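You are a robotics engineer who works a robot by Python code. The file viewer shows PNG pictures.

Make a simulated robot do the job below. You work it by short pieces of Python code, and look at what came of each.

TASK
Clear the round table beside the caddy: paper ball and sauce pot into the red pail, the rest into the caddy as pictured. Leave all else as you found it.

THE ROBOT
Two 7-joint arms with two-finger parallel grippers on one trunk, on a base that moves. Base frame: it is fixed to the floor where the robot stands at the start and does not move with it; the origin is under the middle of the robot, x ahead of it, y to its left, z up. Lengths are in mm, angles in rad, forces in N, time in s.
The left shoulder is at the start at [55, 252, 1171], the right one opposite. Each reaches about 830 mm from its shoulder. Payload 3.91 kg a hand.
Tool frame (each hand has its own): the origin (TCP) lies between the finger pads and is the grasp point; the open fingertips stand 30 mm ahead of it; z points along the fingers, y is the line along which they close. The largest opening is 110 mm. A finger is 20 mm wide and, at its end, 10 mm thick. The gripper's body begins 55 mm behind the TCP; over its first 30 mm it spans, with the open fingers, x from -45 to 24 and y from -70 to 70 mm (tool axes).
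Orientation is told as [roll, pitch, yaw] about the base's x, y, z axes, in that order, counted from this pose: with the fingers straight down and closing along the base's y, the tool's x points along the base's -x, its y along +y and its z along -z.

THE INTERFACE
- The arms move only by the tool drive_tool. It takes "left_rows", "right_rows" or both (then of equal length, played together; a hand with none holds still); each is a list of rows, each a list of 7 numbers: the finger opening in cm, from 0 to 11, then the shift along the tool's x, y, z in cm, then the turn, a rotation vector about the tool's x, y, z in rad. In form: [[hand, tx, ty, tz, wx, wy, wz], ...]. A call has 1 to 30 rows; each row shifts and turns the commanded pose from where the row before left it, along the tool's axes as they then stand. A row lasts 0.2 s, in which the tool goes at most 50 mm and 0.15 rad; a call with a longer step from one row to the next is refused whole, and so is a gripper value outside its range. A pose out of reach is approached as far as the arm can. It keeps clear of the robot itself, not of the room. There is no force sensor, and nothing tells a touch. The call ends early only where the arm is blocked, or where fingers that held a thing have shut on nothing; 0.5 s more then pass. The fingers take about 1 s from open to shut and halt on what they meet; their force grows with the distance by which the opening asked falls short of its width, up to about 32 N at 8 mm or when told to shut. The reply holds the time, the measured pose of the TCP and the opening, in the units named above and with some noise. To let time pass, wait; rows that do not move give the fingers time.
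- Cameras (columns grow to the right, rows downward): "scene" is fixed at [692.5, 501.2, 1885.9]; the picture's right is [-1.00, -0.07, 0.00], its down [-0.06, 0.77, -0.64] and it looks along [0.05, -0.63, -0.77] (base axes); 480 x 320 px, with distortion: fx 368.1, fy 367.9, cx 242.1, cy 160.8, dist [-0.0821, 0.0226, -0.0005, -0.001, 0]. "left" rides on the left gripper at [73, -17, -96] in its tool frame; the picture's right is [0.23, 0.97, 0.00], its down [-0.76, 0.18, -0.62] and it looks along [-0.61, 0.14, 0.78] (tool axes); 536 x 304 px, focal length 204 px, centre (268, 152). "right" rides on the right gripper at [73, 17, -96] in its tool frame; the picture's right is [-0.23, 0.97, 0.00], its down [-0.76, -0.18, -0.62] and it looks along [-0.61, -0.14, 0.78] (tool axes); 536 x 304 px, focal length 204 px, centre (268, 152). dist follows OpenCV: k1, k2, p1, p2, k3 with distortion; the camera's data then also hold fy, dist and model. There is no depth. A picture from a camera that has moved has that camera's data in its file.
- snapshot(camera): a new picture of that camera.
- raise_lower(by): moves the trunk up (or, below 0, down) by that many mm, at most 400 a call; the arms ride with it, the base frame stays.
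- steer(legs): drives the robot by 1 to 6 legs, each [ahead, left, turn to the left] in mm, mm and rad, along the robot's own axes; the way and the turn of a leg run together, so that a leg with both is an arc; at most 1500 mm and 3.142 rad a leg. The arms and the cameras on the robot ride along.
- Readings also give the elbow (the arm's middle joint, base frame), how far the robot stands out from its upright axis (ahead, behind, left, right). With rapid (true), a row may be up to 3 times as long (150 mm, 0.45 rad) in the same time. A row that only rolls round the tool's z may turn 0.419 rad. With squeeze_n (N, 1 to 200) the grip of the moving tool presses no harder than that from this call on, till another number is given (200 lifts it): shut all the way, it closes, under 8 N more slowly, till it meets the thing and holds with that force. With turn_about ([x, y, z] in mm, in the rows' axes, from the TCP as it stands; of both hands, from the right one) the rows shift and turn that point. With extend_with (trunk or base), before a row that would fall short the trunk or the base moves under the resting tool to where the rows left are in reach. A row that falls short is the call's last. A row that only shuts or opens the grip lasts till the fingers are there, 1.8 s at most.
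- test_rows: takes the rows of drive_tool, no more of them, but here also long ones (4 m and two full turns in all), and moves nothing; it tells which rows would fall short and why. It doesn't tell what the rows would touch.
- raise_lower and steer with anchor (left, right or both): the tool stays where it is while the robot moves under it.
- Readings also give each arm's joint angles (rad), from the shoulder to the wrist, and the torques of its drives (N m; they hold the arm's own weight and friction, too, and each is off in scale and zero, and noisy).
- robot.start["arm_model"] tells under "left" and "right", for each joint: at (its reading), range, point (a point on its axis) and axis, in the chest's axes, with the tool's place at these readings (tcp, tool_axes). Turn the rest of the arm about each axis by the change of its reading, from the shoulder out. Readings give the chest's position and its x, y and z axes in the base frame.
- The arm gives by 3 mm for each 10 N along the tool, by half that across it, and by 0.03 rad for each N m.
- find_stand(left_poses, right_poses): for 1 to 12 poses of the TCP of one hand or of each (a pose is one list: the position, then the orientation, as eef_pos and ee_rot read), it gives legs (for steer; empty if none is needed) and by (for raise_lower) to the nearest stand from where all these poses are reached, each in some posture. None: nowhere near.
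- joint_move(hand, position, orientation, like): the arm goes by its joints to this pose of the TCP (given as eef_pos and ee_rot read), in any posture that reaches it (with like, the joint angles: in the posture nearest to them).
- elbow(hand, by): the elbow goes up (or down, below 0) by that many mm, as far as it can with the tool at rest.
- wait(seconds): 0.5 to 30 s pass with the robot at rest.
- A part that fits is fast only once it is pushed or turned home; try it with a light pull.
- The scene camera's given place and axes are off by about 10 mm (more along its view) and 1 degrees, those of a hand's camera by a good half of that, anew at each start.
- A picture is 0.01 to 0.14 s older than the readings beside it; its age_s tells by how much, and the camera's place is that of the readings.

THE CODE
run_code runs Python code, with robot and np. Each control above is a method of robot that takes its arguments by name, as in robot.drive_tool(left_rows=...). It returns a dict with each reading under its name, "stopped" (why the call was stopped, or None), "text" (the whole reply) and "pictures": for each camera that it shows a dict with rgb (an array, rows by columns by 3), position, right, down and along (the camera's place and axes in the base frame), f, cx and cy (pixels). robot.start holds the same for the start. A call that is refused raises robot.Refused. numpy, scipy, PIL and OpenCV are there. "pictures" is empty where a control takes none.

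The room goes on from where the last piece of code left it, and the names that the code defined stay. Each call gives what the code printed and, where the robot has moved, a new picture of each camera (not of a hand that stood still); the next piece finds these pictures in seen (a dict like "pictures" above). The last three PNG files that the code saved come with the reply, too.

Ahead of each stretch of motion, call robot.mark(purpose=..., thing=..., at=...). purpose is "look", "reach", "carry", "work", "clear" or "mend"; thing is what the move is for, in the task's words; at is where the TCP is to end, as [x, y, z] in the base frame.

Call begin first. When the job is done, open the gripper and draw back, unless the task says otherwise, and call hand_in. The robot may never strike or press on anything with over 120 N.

Request:
begin()

```text
The code runs in /workdir/runs/start0.
time: 0.0
left_eef_pos: [363.1, -44.2, 1277.0]
left_ee_rot: [-0.002, -0.001, 0.003]
left_finger_gap: 110.0
left_joint angles: [2.63, 0.075, -1.426, 1.445, -0.932, 1.806, -1.642]
left_joint torques: [14.01, 3.6, 6.72, -4.01, -0.06, 0.07, 0.08]
left_elbow: [314.8, 246.1, 1376.8]
right_eef_pos: [300.7, -443.4, 1263.3]
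right_ee_rot: [0.001, -0.001, -0.001]
right_finger_gap: 110.2
right_joint angles: [0.778, 2.313, -0.003, 1.908, 2.374, -1.702, 0.246]
right_joint torques: [4.71, 9.88, 7.13, -6.48, -0.05, 0.01, 0.2]
right_elbow: [-2.1, -498.0, 1390.3]
trunk travel left (down, up): [-431.0, 83.0]
robot x, y, heading: [-0.5, 0.6, 0.003]
stands out: [414.0, 280.0, 317.0, 573.0]
chest position: [37.0, 0.8, 1179.2]
chest axes: [[0.9183, 0.0, -0.396], [0.0, 1.0, 0.0], [0.396, 0.0, 0.9183]]
at 0 s; pictures: scene, right, left
```

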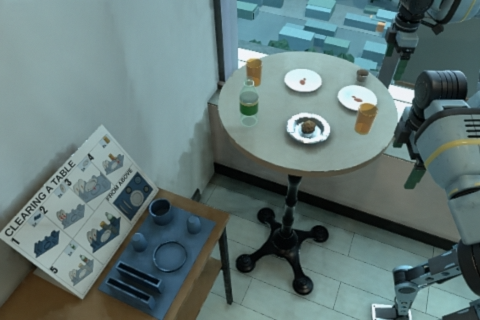

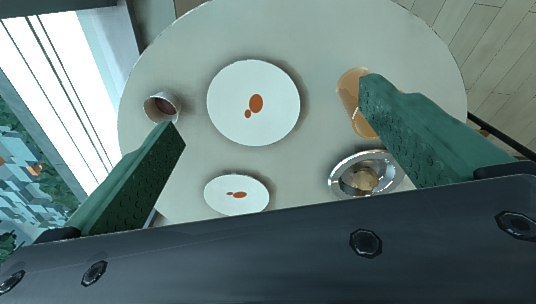

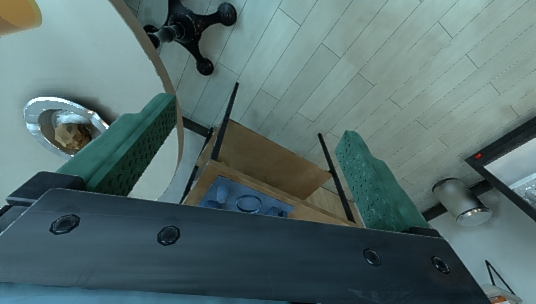

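```python
import cv2, json
from PIL import Image
S=robot.start
print(S.keys())
print(json.dumps(S['arm_model']))
for k,p in S['pictures'].items():
    print(k,{a:b for a,b in p.items() if a!='rgb'})
def save(p,name,box=None,s=3):
    a=p['rgb'] if isinstance(p,dict) else p
    a=np.asarray(a).astype(np.uint8)
    if box: a=a[box[1]:box[3],box[0]:box[2]]
    Image.fromarray(a).resize((int(a.shape[1]*s),int(a.shape[0]*s)),Image.LANCZOS).save(name)
P=S['pictures']
save(P['scene'],'a.png',s=3)
save(P['scene'],'b.png',(0,115,240,320),s=6)
save(P['right'],'c.png',s=3)
```

```text
dict_keys(['stopped', 'text', 'time', 'left_eef_pos', 'left_ee_rot', 'left_finger_gap', 'left_joint angles', 'left_joint torques', 'left_elbow', 'right_eef_pos', 'right_ee_rot', 'right_finger_gap', 'right_joint angles', 'right_joint torques', 'right_elbow', 'trunk travel left (down, up)', 'robot x, y, heading', 'stands out', 'chest position', 'chest axes', 'pictures', 'arm_model'])
{"left": {"at": [2.63004, 0.07487, -1.42558, 1.44513, -0.93148, 1.80659, -1.64235], "range": [[-1.15192, 2.96706], [-0.40143, 2.56563], [-2.56563, 2.56563], [0.03491, 2.51327], [-2.86234, 2.86234], [-2.00713, 2.00713], [-3.00197, 3.00197]], "point": [[20.0, 182.0, 0.0], [20.0, 252.0, 0.0], [68.7, 259.5, 86.8], [179.8, 247.3, 293.4], [191.9, 158.0, 342.7], [186.0, -44.6, 393.6], [207.9, -44.6, 343.1]], "axis": [[0.0, -1.0, 0.0], [-0.872, 0.0, 0.4895], [-0.4882, -0.0749, -0.8695], [0.8681, -0.1442, -0.4749], [0.0279, 0.9695, -0.2434], [0.9156, 0.0728, 0.3954], [-0.3965, 0.0009, 0.918]], "slides": [false, false, false, false, false, false, false], "tcp": [261.4, -44.8, 219.1], "tool_axes": [[-0.918, -0.0014, -0.3965], [-0.0009, 1.0, -0.0014], [0.3965, -0.0009, -0.918]]}, "right": {"at": [0.77772, 2.31308, -0.00384, 1.90782, 2.374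, -1.70117, 0.24574], "range": [[-1.15192, 2.96706], [-0.40143, 2.56563], [-2.56563, 2.56563], [0.03491, 2.51327], [-2.86234, 2.86234], [-2.00713, 2.00713], [-3.00197, 3.00197]], "point": [[20.0, -182.0, 0.0], [20.0, -252.0, 0.0], [-27.4, -325.6, 48.1], [-116.4, -497.3, 181.3], [-41.1, -494.5, 251.1], [132.5, -444.1, 355.8], [154.4, -444.1, 305.3]], "axis": [[0.0, -1.0, 0.0], [-0.7125, 0.0, -0.7017], [-0.4744, -0.7369, 0.4816], [-0.5144, 0.676, 0.5276], [0.8311, 0.2413, 0.5011], [0.2234, -0.9699, 0.0966], [0.3969, 0.0, -0.9179]], "slides": [false, false, false, false, false, false, false], "tcp": [207.9, -444.1, 181.4], "tool_axes": [[-0.9179, -0.0001, -0.3969], [-0.0001, 1.0, 0.0], [0.3969, 0.0, -0.9179]]}}
scene {'position': array([ 692.5,  501.2, 1885.9]), 'right': array([-0.9973, -0.074 ,  0.    ]), 'down': array([-0.0571,  0.7697, -0.6358]), 'along': array([ 0.0471, -0.6341, -0.7718]), 'f': 368.1, 'cx': 242.1, 'cy': 160.8, 'fy': 367.9, 'dist': array([-0.0821,  0.0226, -0.0005, -0.001 ,  0.    ]), 'model': 'radial', 'age_s': 0.031}
right {'position': array([ 226.3, -427.1, 1356.5]), 'right': array([ 0.2265,  0.974 , -0.    ]), 'down': array([ 0.7607, -0.1769,  0.6245]), 'along': array([ 0.6082, -0.1414, -0.781 ]), 'f': 204.2, 'cx': 268.0, 'cy': 152.0, 'age_s': 0.042}
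left {'position': array([ 290.2,  -61.7, 1371.2]), 'right': array([-0.2275,  0.9738, -0.    ]), 'down': array([0.761 , 0.1777, 0.624 ]), 'along': array([ 0.6076,  0.1418, -0.7815]), 'f': 204.2, 'cx': 268.0, 'cy': 152.0, 'age_s': 0.036}
at 0 s; pictures: a.png, b.png, c.png
```

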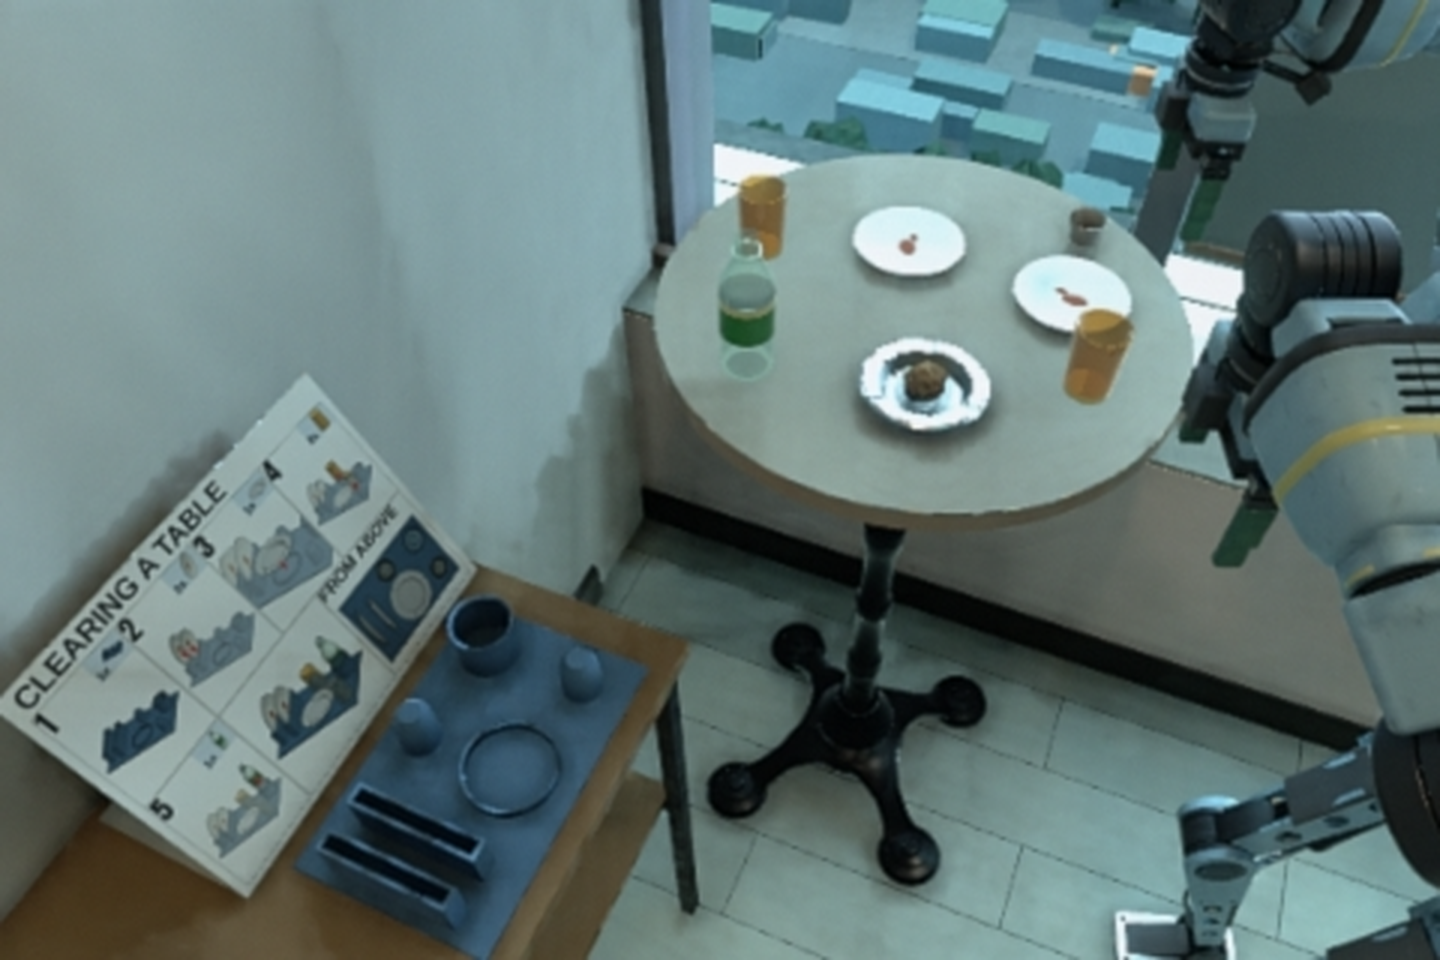

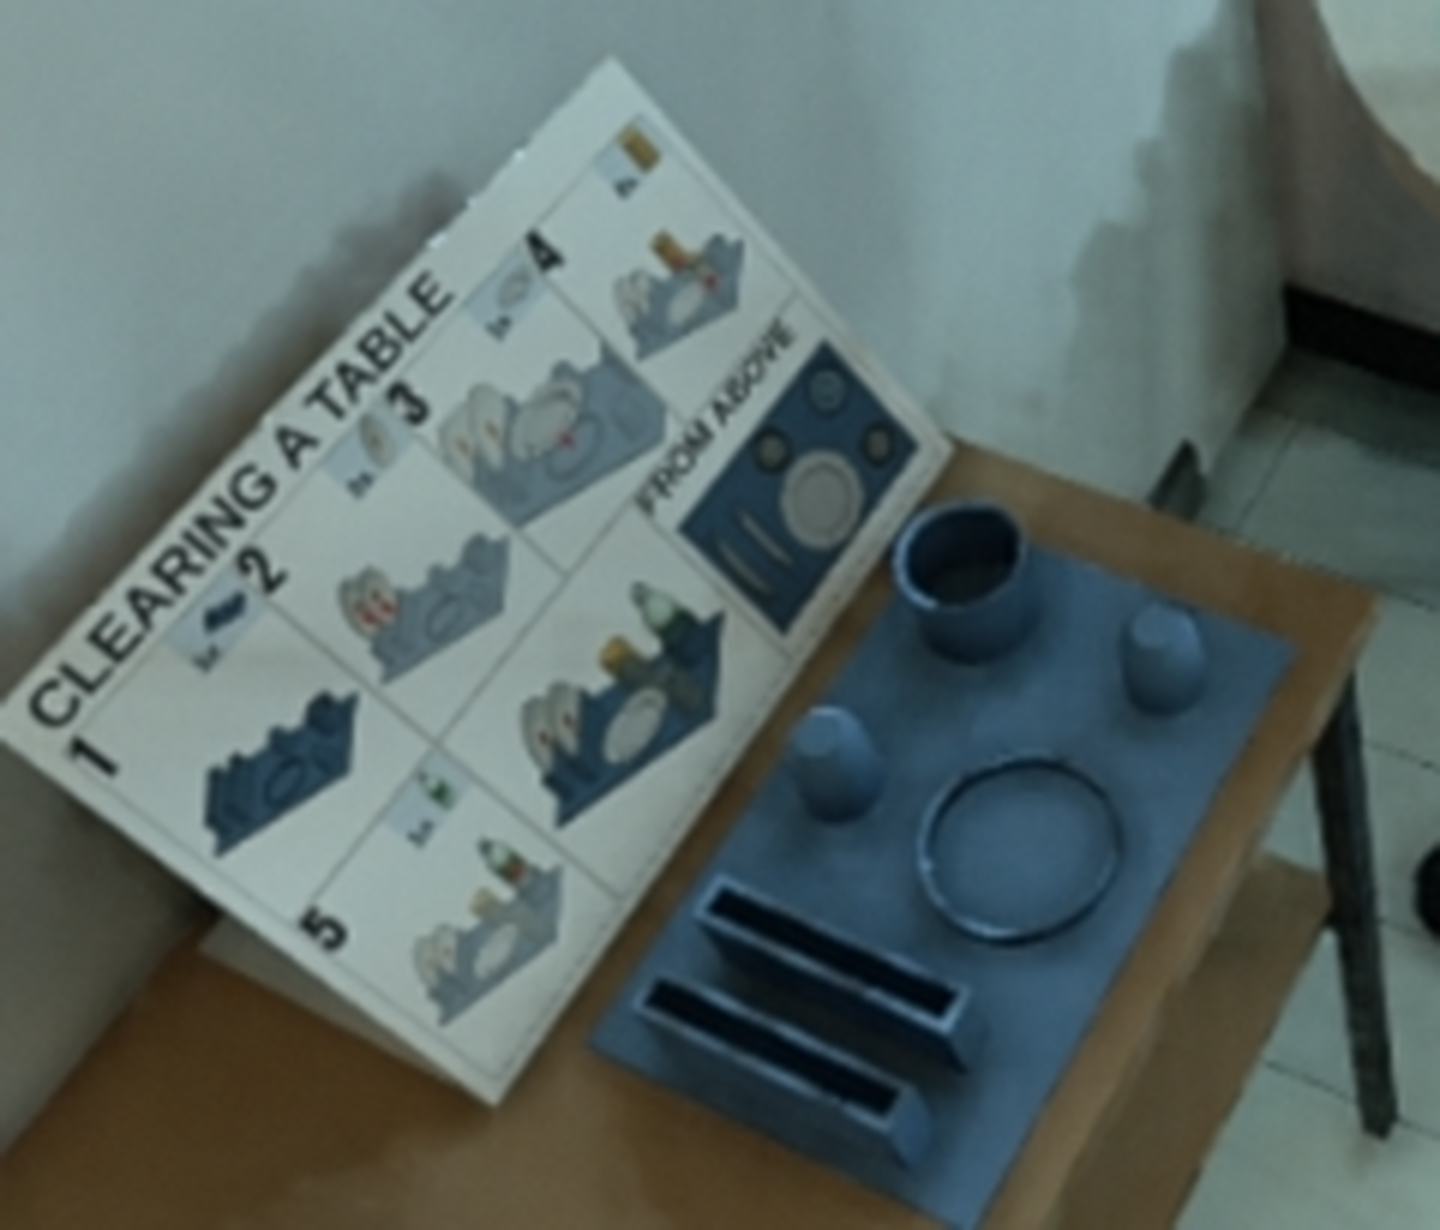

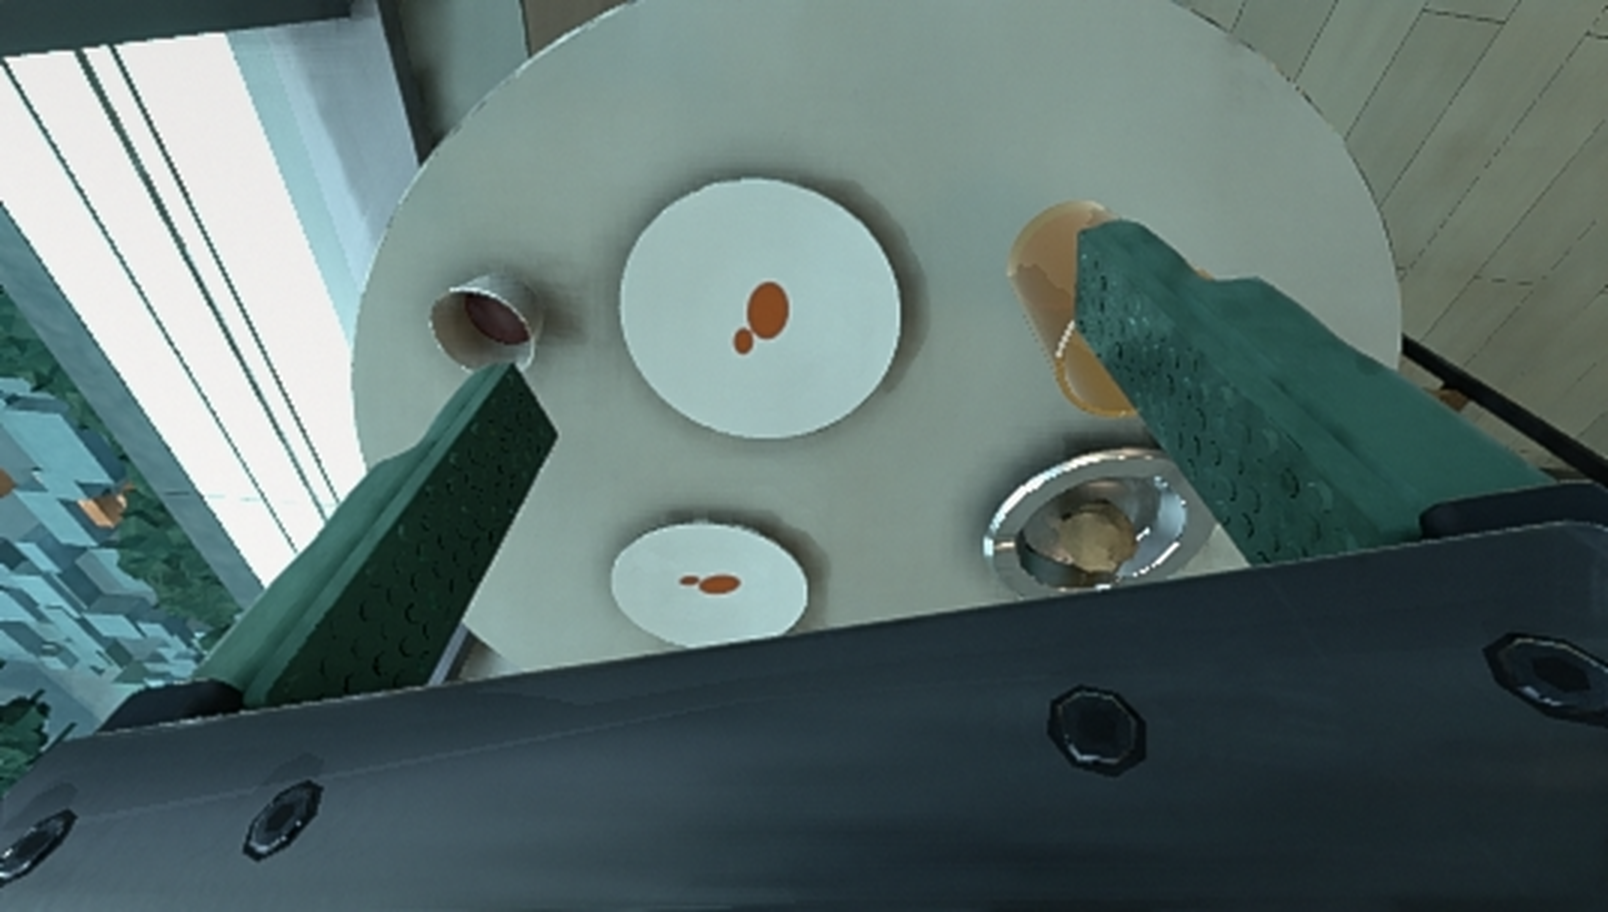

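```python
save(P['left'],'a.png',s=3)
ims=[]
for i in range(10):
    r=robot.snapshot(camera='scene')
    ims.append(np.asarray(r['pictures']['scene']['rgb']).astype(float))
print(r['text'])
avg=np.mean(ims,0)
sc0=dict(P['scene']); sc0['rgb']=avg.astype(np.uint8)
# rectify card
src=np.float32([[0,235.5],[102,124],[159,190],[82.5,299.5]])
src[0]=[-1,236.5]
W,H=1500,1000
dst=np.float32([[0,0],[W,0],[W,H],[0,H]])
M=cv2.getPerspectiveTransform(src,dst)
card=cv2.warpPerspective(avg.astype(np.float32),M,(W,H),flags=cv2.INTER_CUBIC)
card=np.clip(card*np.array([1.75,1.45,1.55]),0,255).astype(np.uint8)
Image.fromarray(card).save('b.png')
save(sc0,'c.png',(210,40,410,190),s=7)
```

```text
taken
at 0 s; pictures: a.png, b.png, c.png
```

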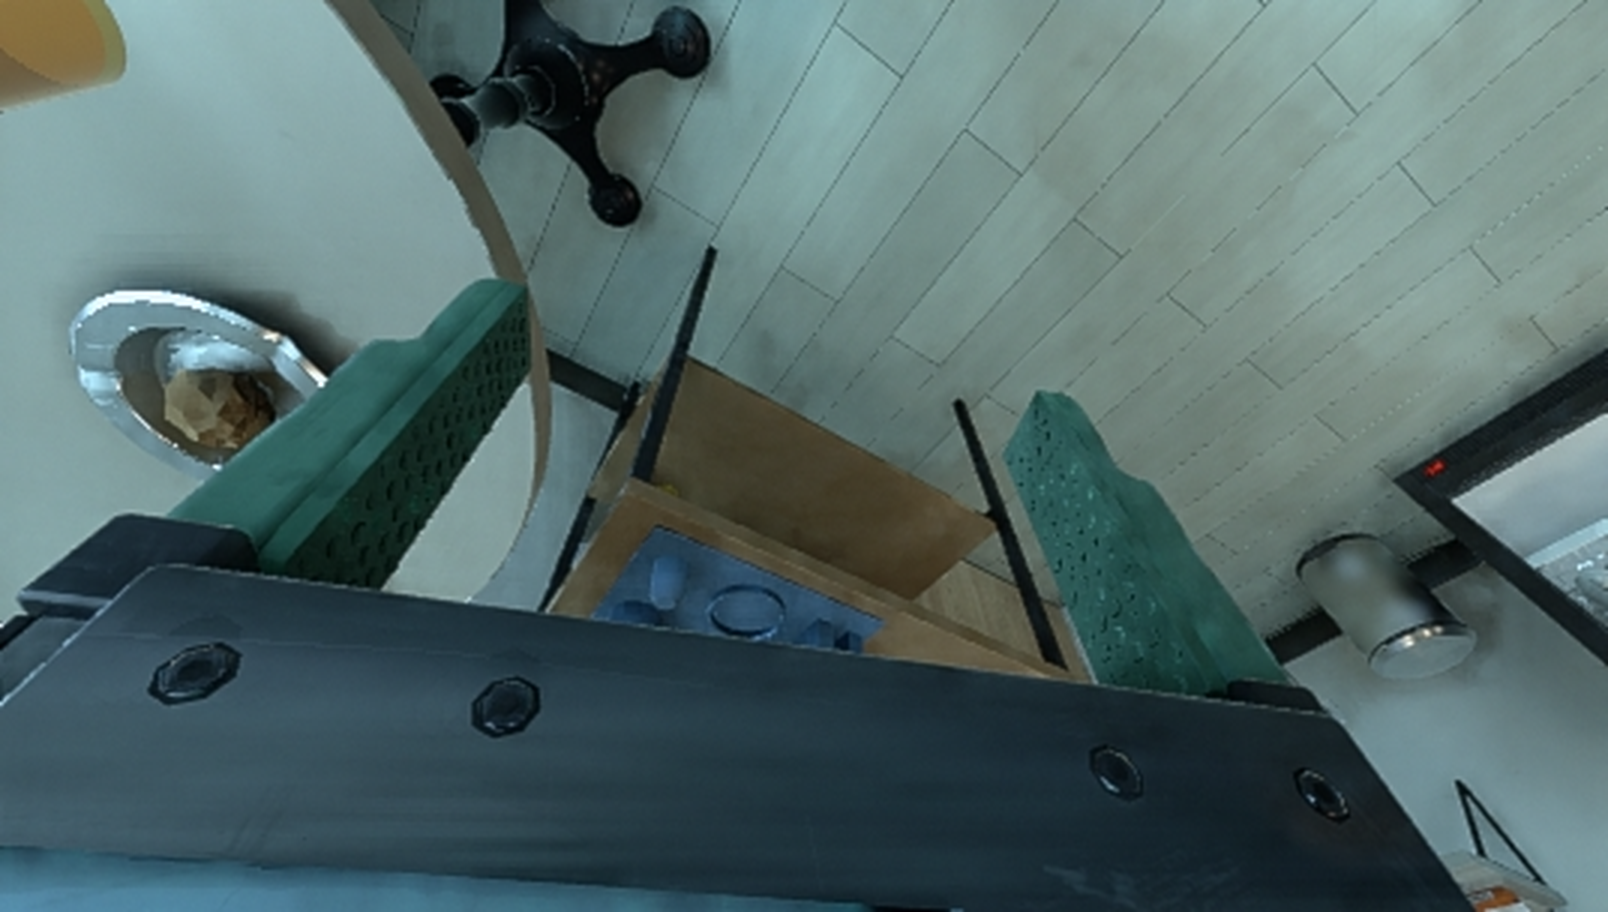

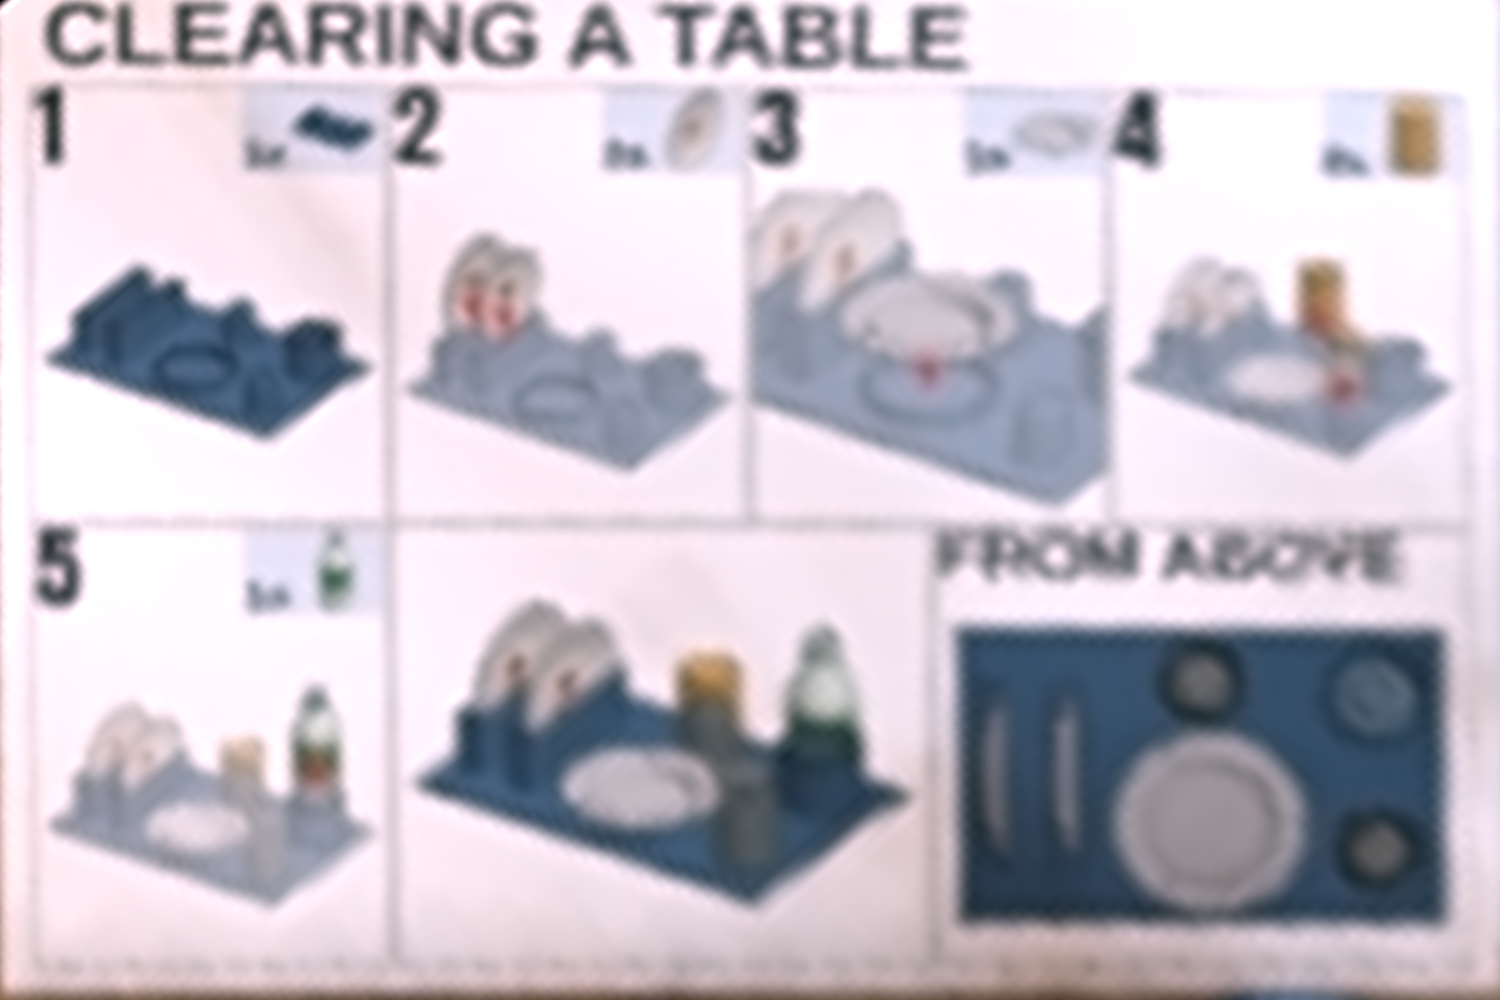

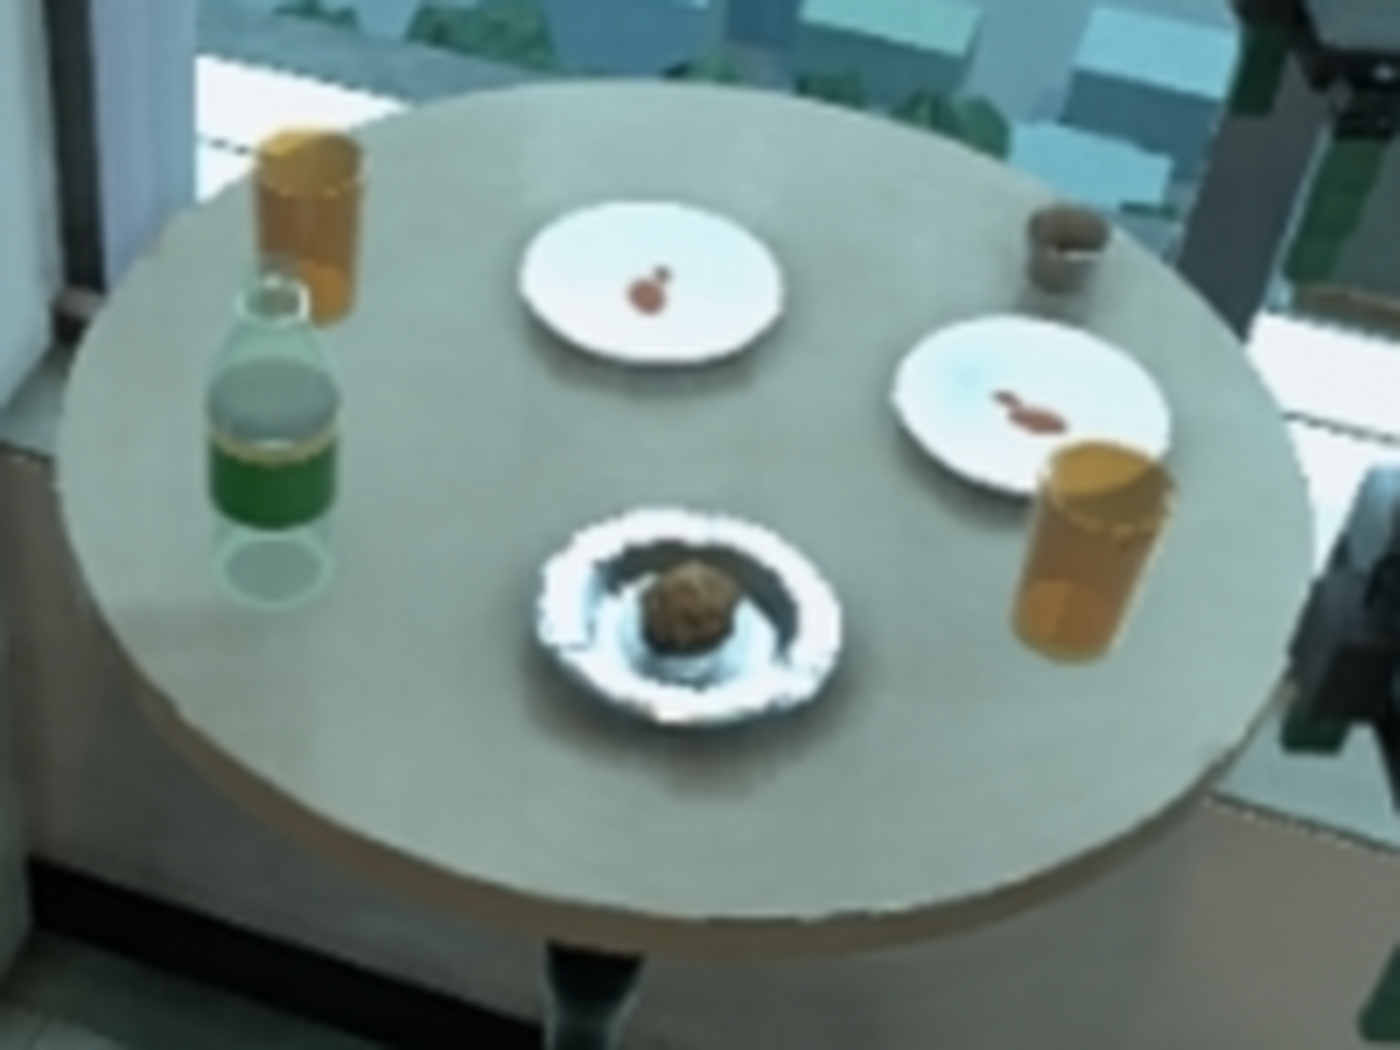

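```python
from scipy.spatial.transform import Rotation as Rot, Slerp
from scipy.optimize import least_squares
np.set_printoptions(precision=3,suppress=True,linewidth=160)
A=lambda *x: np.array(x,float)
def K(c): return np.array([[c['f'],0,c['cx']],[0,c.get('fy',c['f']),c['cy']],[0,0,1.]])
def CR(c): return np.array([c['right'],c['down'],c['along']],float)
def ray(c,uv):
    d=np.array(c.get('dist',np.zeros(5)),float)
    n=cv2.undistortPoints(np.array([[uv]],float),K(c),d)[0,0]
    v=CR(c).T@A(n[0],n[1],1)
    return np.array(c['position'],float),v/np.linalg.norm(v)
def proj(c,X):
    X=np.atleast_2d(np.array(X,float)); Y=(X-c['position'])@CR(c).T
    x=Y[:,0]/Y[:,2]; y=Y[:,1]/Y[:,2]
    if 'dist' in c:
        k1,k2,p1,p2,k3=c['dist']; r2=x*x+y*y; g=1+k1*r2+k2*r2*r2
        x,y=x*g+2*p1*x*y+p2*(r2+2*x*x), y*g+p1*(r2+2*y*y)+2*p2*x*y
    return np.c_[c['f']*x+c['cx'],c.get('fy',c['f'])*y+c['cy']]
def onz(c,uv,z):
    o,v=ray(c,uv); return o+v*(z-o[2])/v[2]
def tri(*obs):
    M=np.zeros((3,3));b=np.zeros(3);rs=[]
    for c,uv in obs:
        o,v=ray(c,uv);Q=np.eye(3)-np.outer(v,v);M+=Q;b+=Q@o;rs.append((o,Q))
    X=np.linalg.solve(M,b)
    return X,[round(float(np.linalg.norm(Q@(X-o))),1) for o,Q in rs]
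R0=P['right'];L0=P['left']
c7=lambda x,y:(210+x/7,40+y/7); t3=lambda x,y:(x/3,y/3); c6=lambda x,y:(x/6,115+y/6)
print('stainA',tri((sc0,c7(1040,420)),(R0,t3(768,310))))
print('stainA2',tri((sc0,c7(1004,398)),(R0,t3(743,341))))
print('stainB',tri((sc0,c7(647,296)),(R0,t3(719,584))))
print('ball',tri((sc0,c7(690,607)),(R0,t3(1097,540)),(L0,t3(218,408))))
print('pot top',tri((sc0,c7(1068,228)),(R0,t3(483,332))))
print('caddy corner',tri((sc0,c6(1298,650)),(L0,t3(657,527))))
print('caddy corner2',tri((sc0,c6(968,1234)),(L0,t3(886,620))))
print('ring',tri((sc0,c6(1021,848)),(L0,t3(747,610))))
print('side table corner',tri((sc0,c6(1378,595)),(L0,t3(634,482))))
print('leg foot',tri((sc0,c6(1381,1132)),(L0,t3(712,249))))
print('table foot',tri((sc0,t3(909,855)),(L0,t3(681,42))))
print('table foot',tri((sc0,t3(736,790)),(L0,t3(615,200))))
```

```text
stainA (array([ 363.046, -479.559, 1053.618]), [2.3, 2.3])
stainA2 (array([ 378.38 , -498.053, 1051.142]), [1.7, 1.7])
stainB (array([ 556.967, -565.357, 1057.964]), [6.0, 6.0])
ball (array([ 543.781, -315.532, 1090.159]), [10.6, 4.4, 13.3])
pot top (array([ 333.535, -624.18 , 1065.215]), [0.6, 0.6])
caddy corner (array([ 825.814, -100.689,  851.335]), [16.0, 16.0])
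caddy corner2 (array([941.745, 217.887, 848.423]), [13.0, 13.0])
ring (array([951.525,  27.903, 855.844]), [14.8, 14.8])
side table corner (array([ 784.523, -140.949,  832.712]), [8.2, 8.2])
leg foot (array([ 813.906, -133.642,  -23.119]), [24.0, 24.0])
table foot (array([ 436.942, -247.614,   -9.012]), [18.2, 18.2])
table foot (array([ 748.039, -348.547,    4.   ]), [21.8, 21.8])
at 0 s; pictures: none, as the robot has not moved
```

```python
from scipy.ndimage import map_coordinates, gaussian_filter
def snap(cam,n=4):
    rs=[robot.snapshot(camera=cam)['pictures'][cam] for i in range(n)]
    c=dict(rs[0]); c['rgb']=np.mean([np.asarray(r['rgb'],float) for r in rs],0).round().astype(np.uint8)
    c['position']=np.mean([r['position'] for r in rs],0)
    Rm=Rot.from_matrix([CR(r).T for r in rs]).mean().as_matrix().T
    c['right'],c['down'],c['along']=Rm; c['cam']=cam
    return c
def view(c,name,box=None,s=3,curves=(),pts=(),grid=0,gain=1.0,gamma=1.0):
    a=np.asarray(c['rgb']).astype(float)
    a=np.clip(255*(a*gain/255)**gamma,0,255).astype(np.uint8)
    if box is None: box=(0,0,a.shape[1],a.shape[0])
    a=a[box[1]:box[3],box[0]:box[2]]
    im=cv2.resize(a,None,fx=s,fy=s,interpolation=cv2.INTER_CUBIC)
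    o=A(box[0],box[1]); cols=[(255,0,0),(255,255,0),(255,0,255),(0,255,0),(0,255,255),(255,128,0)]
    if grid:
        for x in range((box[0]//grid+1)*grid,box[2],grid):
            X=int((x-box[0])*s); cv2.line(im,(X,0),(X,8),(255,255,0),1); cv2.putText(im,str(x),(X-12,22),0,0.45,(255,255,0),1)
            for y in range((box[1]//grid+1)*grid,box[3],grid):
                cv2.circle(im,(X,int((y-box[1])*s)),1,(255,255,0),-1)
        for y in range((box[1]//grid+1)*grid,box[3],grid):
            Y=int((y-box[1])*s); cv2.line(im,(0,Y),(8,Y),(255,255,0),1); cv2.putText(im,str(y),(10,Y+5),0,0.45,(255,255,0),1)
    for i,cu in enumerate(curves):
        cu=np.array(cu,float)
        if cu.shape[1]==3:
            cu=cu[((cu-c['position'])@c['along'])>10]
            if len(cu)<2: continue
            cu=proj(c,cu)
        q=np.clip(((cu-o)*s-0.5)*16,-1e6,1e6).astype(np.int32)
        cv2.polylines(im,[q],False,cols[i%6],1,cv2.LINE_AA,4)
    for i,pp in enumerate(pts):
        pp=np.atleast_2d(np.array(pp,float))
        if pp.shape[1]==3: pp=proj(c,pp)
        for q in pp: cv2.circle(im,tuple(int(v) for v in ((q-o)*s)),2,cols[i%6],-1)
    Image.fromarray(im).save(name)
def circ(x,y,z,r,a0=0,a1=360,n=90):
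    t=np.radians(np.linspace(a0,a1,n)); return np.c_[x+r*np.cos(t),y+r*np.sin(t),np.full(n,z)]
def snap_edge(c,uv,w=3,sign=0,thr=4,ch=None):
    """refine polyline uv along normals"""
    a=np.asarray(c['rgb'],float); uv=np.array(uv,float)
    t=np.gradient(uv,axis=0); t/=np.linalg.norm(t,axis=1)[:,None]; n=np.c_[t[:,1],-t[:,0]]
    ss=np.arange(-w-1,w+1.01,0.1); out=[]
    g=[gaussian_filter(a[...,k],0.6) for k in range(3)]
    for p,nn in zip(uv,n):
        q=p+ss[:,None]*nn
        if q.min()<1 or q[:,0].max()>a.shape[1]-1 or q[:,1].max()>a.shape[0]-1: continue
        v=np.array([map_coordinates(gg,[q[:,1]-.5,q[:,0]-.5],order=1) for gg in g])
        d=v[:,14:]-v[:,:-14]
        e=np.linalg.norm(d,axis=0)/1.7 if sign==0 else sign*(d.mean(0) if ch is None else np.array(ch)@d)
        k=np.argmax(e)
        if e[k]>thr and 0<k<len(e)-1: out.append(p+ss[k+7]*nn)
    return np.array(out)
R0=snap('right');L0=snap('left');sc0['cam']='scene'
print(R0['position'],P['right']['position'])
view(L0,'a.png',(170,140,400,240),6,gain=1.5)
view(sc0,'b.png',(370,0,480,200),6,gain=1.4,grid=10)
for nm,c,pts in [('sc',sc0,[c7(58,470),c7(640,78),c7(1313,540),c7(760,920),c7(300,785),c7(1200,775),c7(190,205)]),('R',R0,[t3(352,380),t3(420,170),t3(620,5),t3(1180,3),t3(1345,140),t3(1402,310),t3(500,650)]),('L',L0,[t3(335,10),t3(450,175),t3(535,430),t3(505,565)])]:
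    for z in (1030,1045):
        X=np.array([onz(c,p,z) for p in pts])
        f=least_squares(lambda q:np.hypot(X[:,0]-q[0],X[:,1]-q[1])-q[2],[550,-440,330])
        print(nm,z,f.x,f.fun.std())
```

```text
[ 226.3 -427.1 1356.5] [ 226.3 -427.1 1356.5]
sc 1030 [ 536.779 -486.431  308.168] 2.0819983608932295
sc 1045 [ 539.508 -469.122  302.767] 2.0455104821534165
R 1030 [ 571.043 -462.442  353.201] 0.9338737717588186
R 1045 [ 555.205 -460.818  336.974] 0.8909699231328839
L 1030 [ 578.383 -547.51   362.789] 0.8554273269231677
L 1045 [ 565.714 -526.153  346.84 ] 0.817820615598852
at 0 s; pictures: a.png, b.png
```

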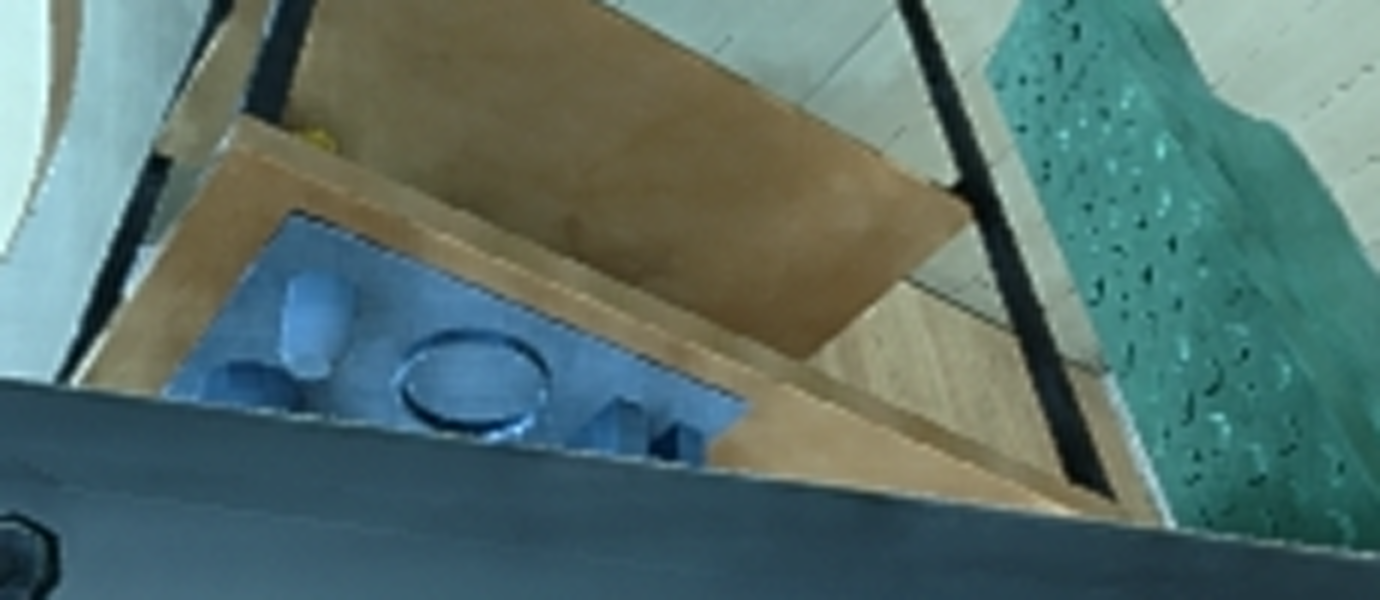

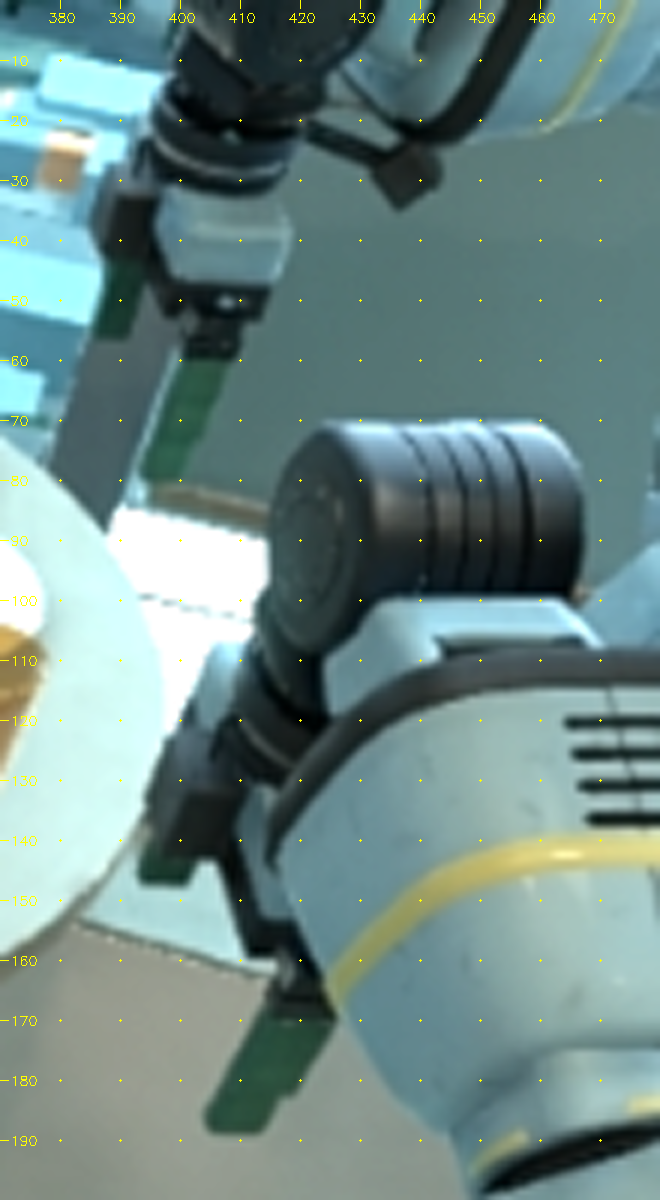

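```python
CAL={'scene':np.zeros(6),'left':np.zeros(6),'right':np.zeros(6)}
def cor(c,cal=None):
    q=(cal or CAL)[c['cam']]; raw=c.get('raw',c); d=dict(raw); Rm=CR(raw)
    d['position']=raw['position']+Rm.T@q[:3]
    R2=(Rm.T@Rot.from_rotvec(np.radians(q[3:])).as_matrix()).T
    d['right'],d['down'],d['along']=R2; d['raw']=raw
    return d
def ell(cx,cy,a,b,ang=0,a0=0,a1=360,n=40):
    t=np.radians(np.linspace(a0,a1,n));ca,sa=np.cos(np.radians(ang)),np.sin(np.radians(ang))
    x=a*np.cos(t);y=b*np.sin(t);return np.c_[cx+ca*x-sa*y,cy+sa*x+ca*y]
def rays(c,uv):
    d=np.array(c.get('dist',np.zeros(5)),float)
    n=cv2.undistortPoints(np.array(uv,float).reshape(-1,1,2),K(c),d)[:,0]
    return np.c_[n,np.ones(len(n))]@CR(c)
def onzs(c,uv,z):
    v=rays(c,uv); return c['position']+v*((z-c['position'][2])/v[:,2])[:,None]
def circ_res(c,uv,q):
    X=onzs(c,uv,q[2]); d=X[:,:2]-q[:2]; rr=np.linalg.norm(d,axis=1); u=d/rr[:,None]
    Y=np.c_[q[:2]+u*q[3],X[:,2]]; T=Y+np.c_[-u[:,1],u[:,0],0*rr]*0.5
    p=proj(c,Y); t=proj(c,T)-p; t/=np.linalg.norm(t,axis=1)[:,None]; e=uv-p
    return e[:,0]*t[:,1]-e[:,1]*t[:,0]
def fitc(c,pts,z):
    X=onzs(c,pts,z); m=X.mean(0)
    f=least_squares(lambda q:np.hypot(X[:,0]-q[0],X[:,1]-q[1])-q[2],[m[0],m[1],50]); return A(f.x[0],f.x[1],z,f.x[2])
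def edge_from(c,pts,z,arcs=((0,360),),w=1.5,n=40,sign=0,thr=4):
    q=fitc(c,pts,z); out=[]
    for a0,a1 in arcs:
        e=snap_edge(c,proj(c,circ(*q,a0,a1,max(4,int(n*(a1-a0)/360)))),w,sign,thr)
        if len(e): out.append(e)
    return np.vstack(out)
CIR={};PTS={};FIX=[]
CIR['table']=dict(q=A(540,-450,1070,300),obs=[
 (sc0,edge_from(sc0,[c7(58,470),c7(640,78),c7(1313,540),c7(760,920),c7(300,785),c7(1200,775),c7(190,205)],1060,n=80)),
 (R0,edge_from(R0,[t3(352,380),t3(420,170),t3(620,5),t3(1180,3),t3(1345,140),t3(1402,310),t3(500,650)],1060,((110,160),(190,228)),n=160)),
 (L0,np.array([t3(328,3),t3(385,80),t3(445,170),t3(490,255),t3(530,385),t3(535,440),t3(528,505),t3(505,565),t3(478,597)]))])
CIR['pA']=dict(q=A(360,-475,1090,65),obs=[
 (sc0,edge_from(sc0,[c7(892,395),c7(1010,314),c7(1170,420),c7(1010,492)],1080,((-200,70),))),
 (R0,edge_from(R0,[t3(620,305),t3(755,179),t3(901,315),t3(765,437)],1080))])
CIR['pB']=dict(q=A(550,-550,1090,65),obs=[
 (sc0,edge_from(sc0,[c7(520,280),c7(650,201),c7(783,288),c7(655,362)],1080)),
 (R0,edge_from(R0,[t3(611,582),t3(705,521),t3(807,592),t3(665,640),t3(790,628)],1080,((35,325),)))])
CIR['dish']=dict(q=A(540,-310,1095,65),obs=[
 (sc0,np.array([c7(535,610),c7(680,507),c7(843,630),c7(780,535),c7(580,535)])),
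 (R0,np.array([t3(983,548),t3(1005,497),t3(1060,461),t3(1130,448),t3(1005,592),t3(1208,545)])),
 (L0,np.array([t3(69,335),t3(90,302),t3(140,290),t3(215,303),t3(290,342),t3(85,388),t3(130,432),t3(185,468)]))])
CIR['pot']=dict(q=A(330,-610,1100,22),obs=[
 (sc0,np.array([c7(1027,226),c7(1065,203),c7(1110,232),c7(1072,256)])),
 (R0,np.array([t3(431,322),t3(468,287),t3(515,308),t3(535,350),t3(468,370),t3(443,350)]))])
PTS['stA']=dict(q=A(363,-480,1070),obs=[(sc0,c7(1040,420)),(R0,t3(768,310))])
PTS['stB']=dict(q=A(556,-560,1070),obs=[(sc0,c7(647,296)),(R0,t3(719,584))])
PTS['ball']=dict(q=A(540,-315,1090),obs=[(sc0,c7(690,607)),(R0,t3(1097,540)),(L0,t3(218,408))],w=0.5)
PTS['cadFR']=dict(q=A(825,-100,851),obs=[(sc0,c6(1298,650)),(L0,t3(657,528))])
PTS['ringc']=dict(q=A(950,28,855),obs=[(sc0,c6(1021,848)),(L0,t3(747,611))],w=0.7)
PTS['stc']=dict(q=A(784,-140,840),obs=[(sc0,c6(1378,595)),(L0,(170+228/6,140+148/6))],w=0.7)
PTS['foot1']=dict(q=A(436,-247,40),obs=[(sc0,t3(909,855)),(L0,t3(681,42))],w=0.7)
PTS['foot2']=dict(q=A(748,-348,40),obs=[(sc0,t3(736,790)),(L0,t3(615,200))],w=0.7)
PTS['leg']=dict(q=A(813,-133,0),obs=[(sc0,c6(1381,1128)),(L0,t3(712,250))],z=0,w=0.7)
FIX=[(sc0,A(300.7,-498.4,1233.3),(388.8,56.5)),(sc0,A(300.7,-378.4,1233.3),(396.3,80.3)),(sc0,A(363.1,-99.2,1247),(397.5,147.3)),(sc0,A(363.1,20.8,1247),(409.5,189))]
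EXTRA=[lambda C,Pq:[(C['pA'][2]-C['pB'][2])/0.5,(C['pA'][3]-C['pB'][3])/0.3,(Pq['stA'][2]-Pq['stB'][2])/0.5,(Pq['stA'][2]-C['table'][2]-5)/2,(Pq['foot1'][2]-Pq['foot2'][2])/5]]
def BA(verbose=True):
    cams=list(CAL);cn=list(CIR);pn=list(PTS)
    x0=np.concatenate([CAL[k] for k in cams]+[CIR[k]['q'] for k in cn]+[PTS[k]['q'] for k in pn])
    def un(x):
        cal={k:x[6*i:6*i+6] for i,k in enumerate(cams)};o=18
        C={k:x[o+4*i:o+4*i+4] for i,k in enumerate(cn)};o+=4*len(cn)
        return cal,C,{k:x[o+3*i:o+3*i+3] for i,k in enumerate(pn)}
    def res(x,rep=False):
        cal,C,Pq=un(x);r=[];cache={}
        def cc(c):
            if id(c) not in cache: cache[id(c)]=cor(c,cal)
            return cache[id(c)]
        r.append(cal['scene']/A(7,7,12,.7,.7,.7))
        for k in('left','right'): r.append(cal[k]/A(3.5,3.5,5,.4,.4,.4))
        for k in cn:
            rr=[]
            for c,uv in CIR[k]['obs']:
                e=circ_res(cc(c),uv,C[k]); r.append(e/0.4*min(1,np.sqrt(12/len(uv)))*CIR[k].get('w',1)); rr.append(round(float(np.sqrt(np.mean(e**2))),2))
            if rep: print(k,C[k],rr)
        for k in pn:
            rr=[]
            for c,uv in PTS[k]['obs']:
                e=proj(cc(c),Pq[k])[0]-uv; r.append(e/0.45*PTS[k].get('w',1)); rr.append(np.round(e,1).tolist())
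            if 'z' in PTS[k]: r.append([(Pq[k][2]-PTS[k]['z'])/3])
            if rep: print(k,Pq[k],rr)
        for c,X,uv in FIX:
            e=proj(cc(c),X)[0]-uv; r.append(e/0.7)
            if rep: print('fix',e)
        for f in EXTRA: r.append(f(C,Pq))
        return np.concatenate(r)
    f=least_squares(res,x0,loss='soft_l1',f_scale=1.5,x_scale='jac')
    cal,C,Pq=un(f.x);CAL.update(cal)
    for k in cn: CIR[k]['q']=C[k]
    for k in pn: PTS[k]['q']=Pq[k]
    sd=np.sqrt(np.diag(np.linalg.pinv(f.jac.T@f.jac)))
    if verbose:
        res(f.x,True)
        for i,k in enumerate(cams): print(k,CAL[k],'+-',sd[6*i:6*i+6])
        print('sd table',sd[18:22])
BA()
def showfit(c,name,box=None,s=3,extra=(),**kw):
    view(cor(c),name,box,s,curves=[circ(*v['q']) for v in CIR.values()]+list(extra),pts=[uv for v in CIR.values() for cc,uv in v['obs'] if cc is c],**kw)
showfit(sc0,'a.png',(210,40,410,190),6);showfit(R0,'b.png');showfit(L0,'c.png')
```

```text
table [ 535.644 -464.745 1066.282  301.117] [0.49, 0.52, 0.68]
pA [ 366.004 -481.587 1078.83    65.55 ] [0.18, 0.15]
pB [ 545.523 -568.107 1078.876   65.484] [0.17, 0.26]
dish [ 541.549 -322.056 1084.466   67.956] [0.21, 0.45, 0.61]
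pot [ 333.232 -600.064 1095.957   22.202] [0.23, 0.1]
stA [ 361.455 -477.385 1071.536] [[-0.2, 0.1], [-0.0, -0.1]]
stB [ 546.751 -563.392 1071.486] [[0.1, 0.1], [-0.0, 0.1]]
ball [ 541.02  -323.46  1087.196] [[0.2, -0.1], [-0.1, -0.1], [0.1, 0.2]]
cadFR [ 820.732 -104.609  854.803] [[-0.1, -0.4], [0.4, -0.2]]
ringc [947.303  22.068 858.209] [[0.1, 0.2], [-0.3, 0.2]]
stc [ 781.311 -145.774  848.537] [[-0.2, -0.5], [0.4, -0.2]]
foot1 [ 435.06  -248.481   10.74 ] [[0.1, -0.0], [-0.0, 0.1]]
foot2 [ 744.155 -354.226   11.162] [[-0.1, 0.1], [-0.1, -0.1]]
leg [ 808.945 -138.866   -0.337] [[0.1, -0.1], [0.2, 0.2]]
fix [-0.598  0.109]
fix [0.382 0.126]
fix [0.162 0.439]
fix [-0.243 -0.183]
scene [ 3.143 -2.321  0.319  0.711  0.036  1.046] +- [3.814 2.828 5.383 0.149 0.179 0.194]
left [ 3.824 -4.699  3.248  0.369  0.335  0.059] +- [2.272 3.028 2.18  0.239 0.223 0.248]
right [ 1.312  4.951 20.771  0.305 -0.504  0.047] +- [3.025 2.369 1.891 0.218 0.26  0.224]
sd table [2.004 3.263 2.866 1.707]
at 0 s; pictures: a.png, b.png, c.png
```

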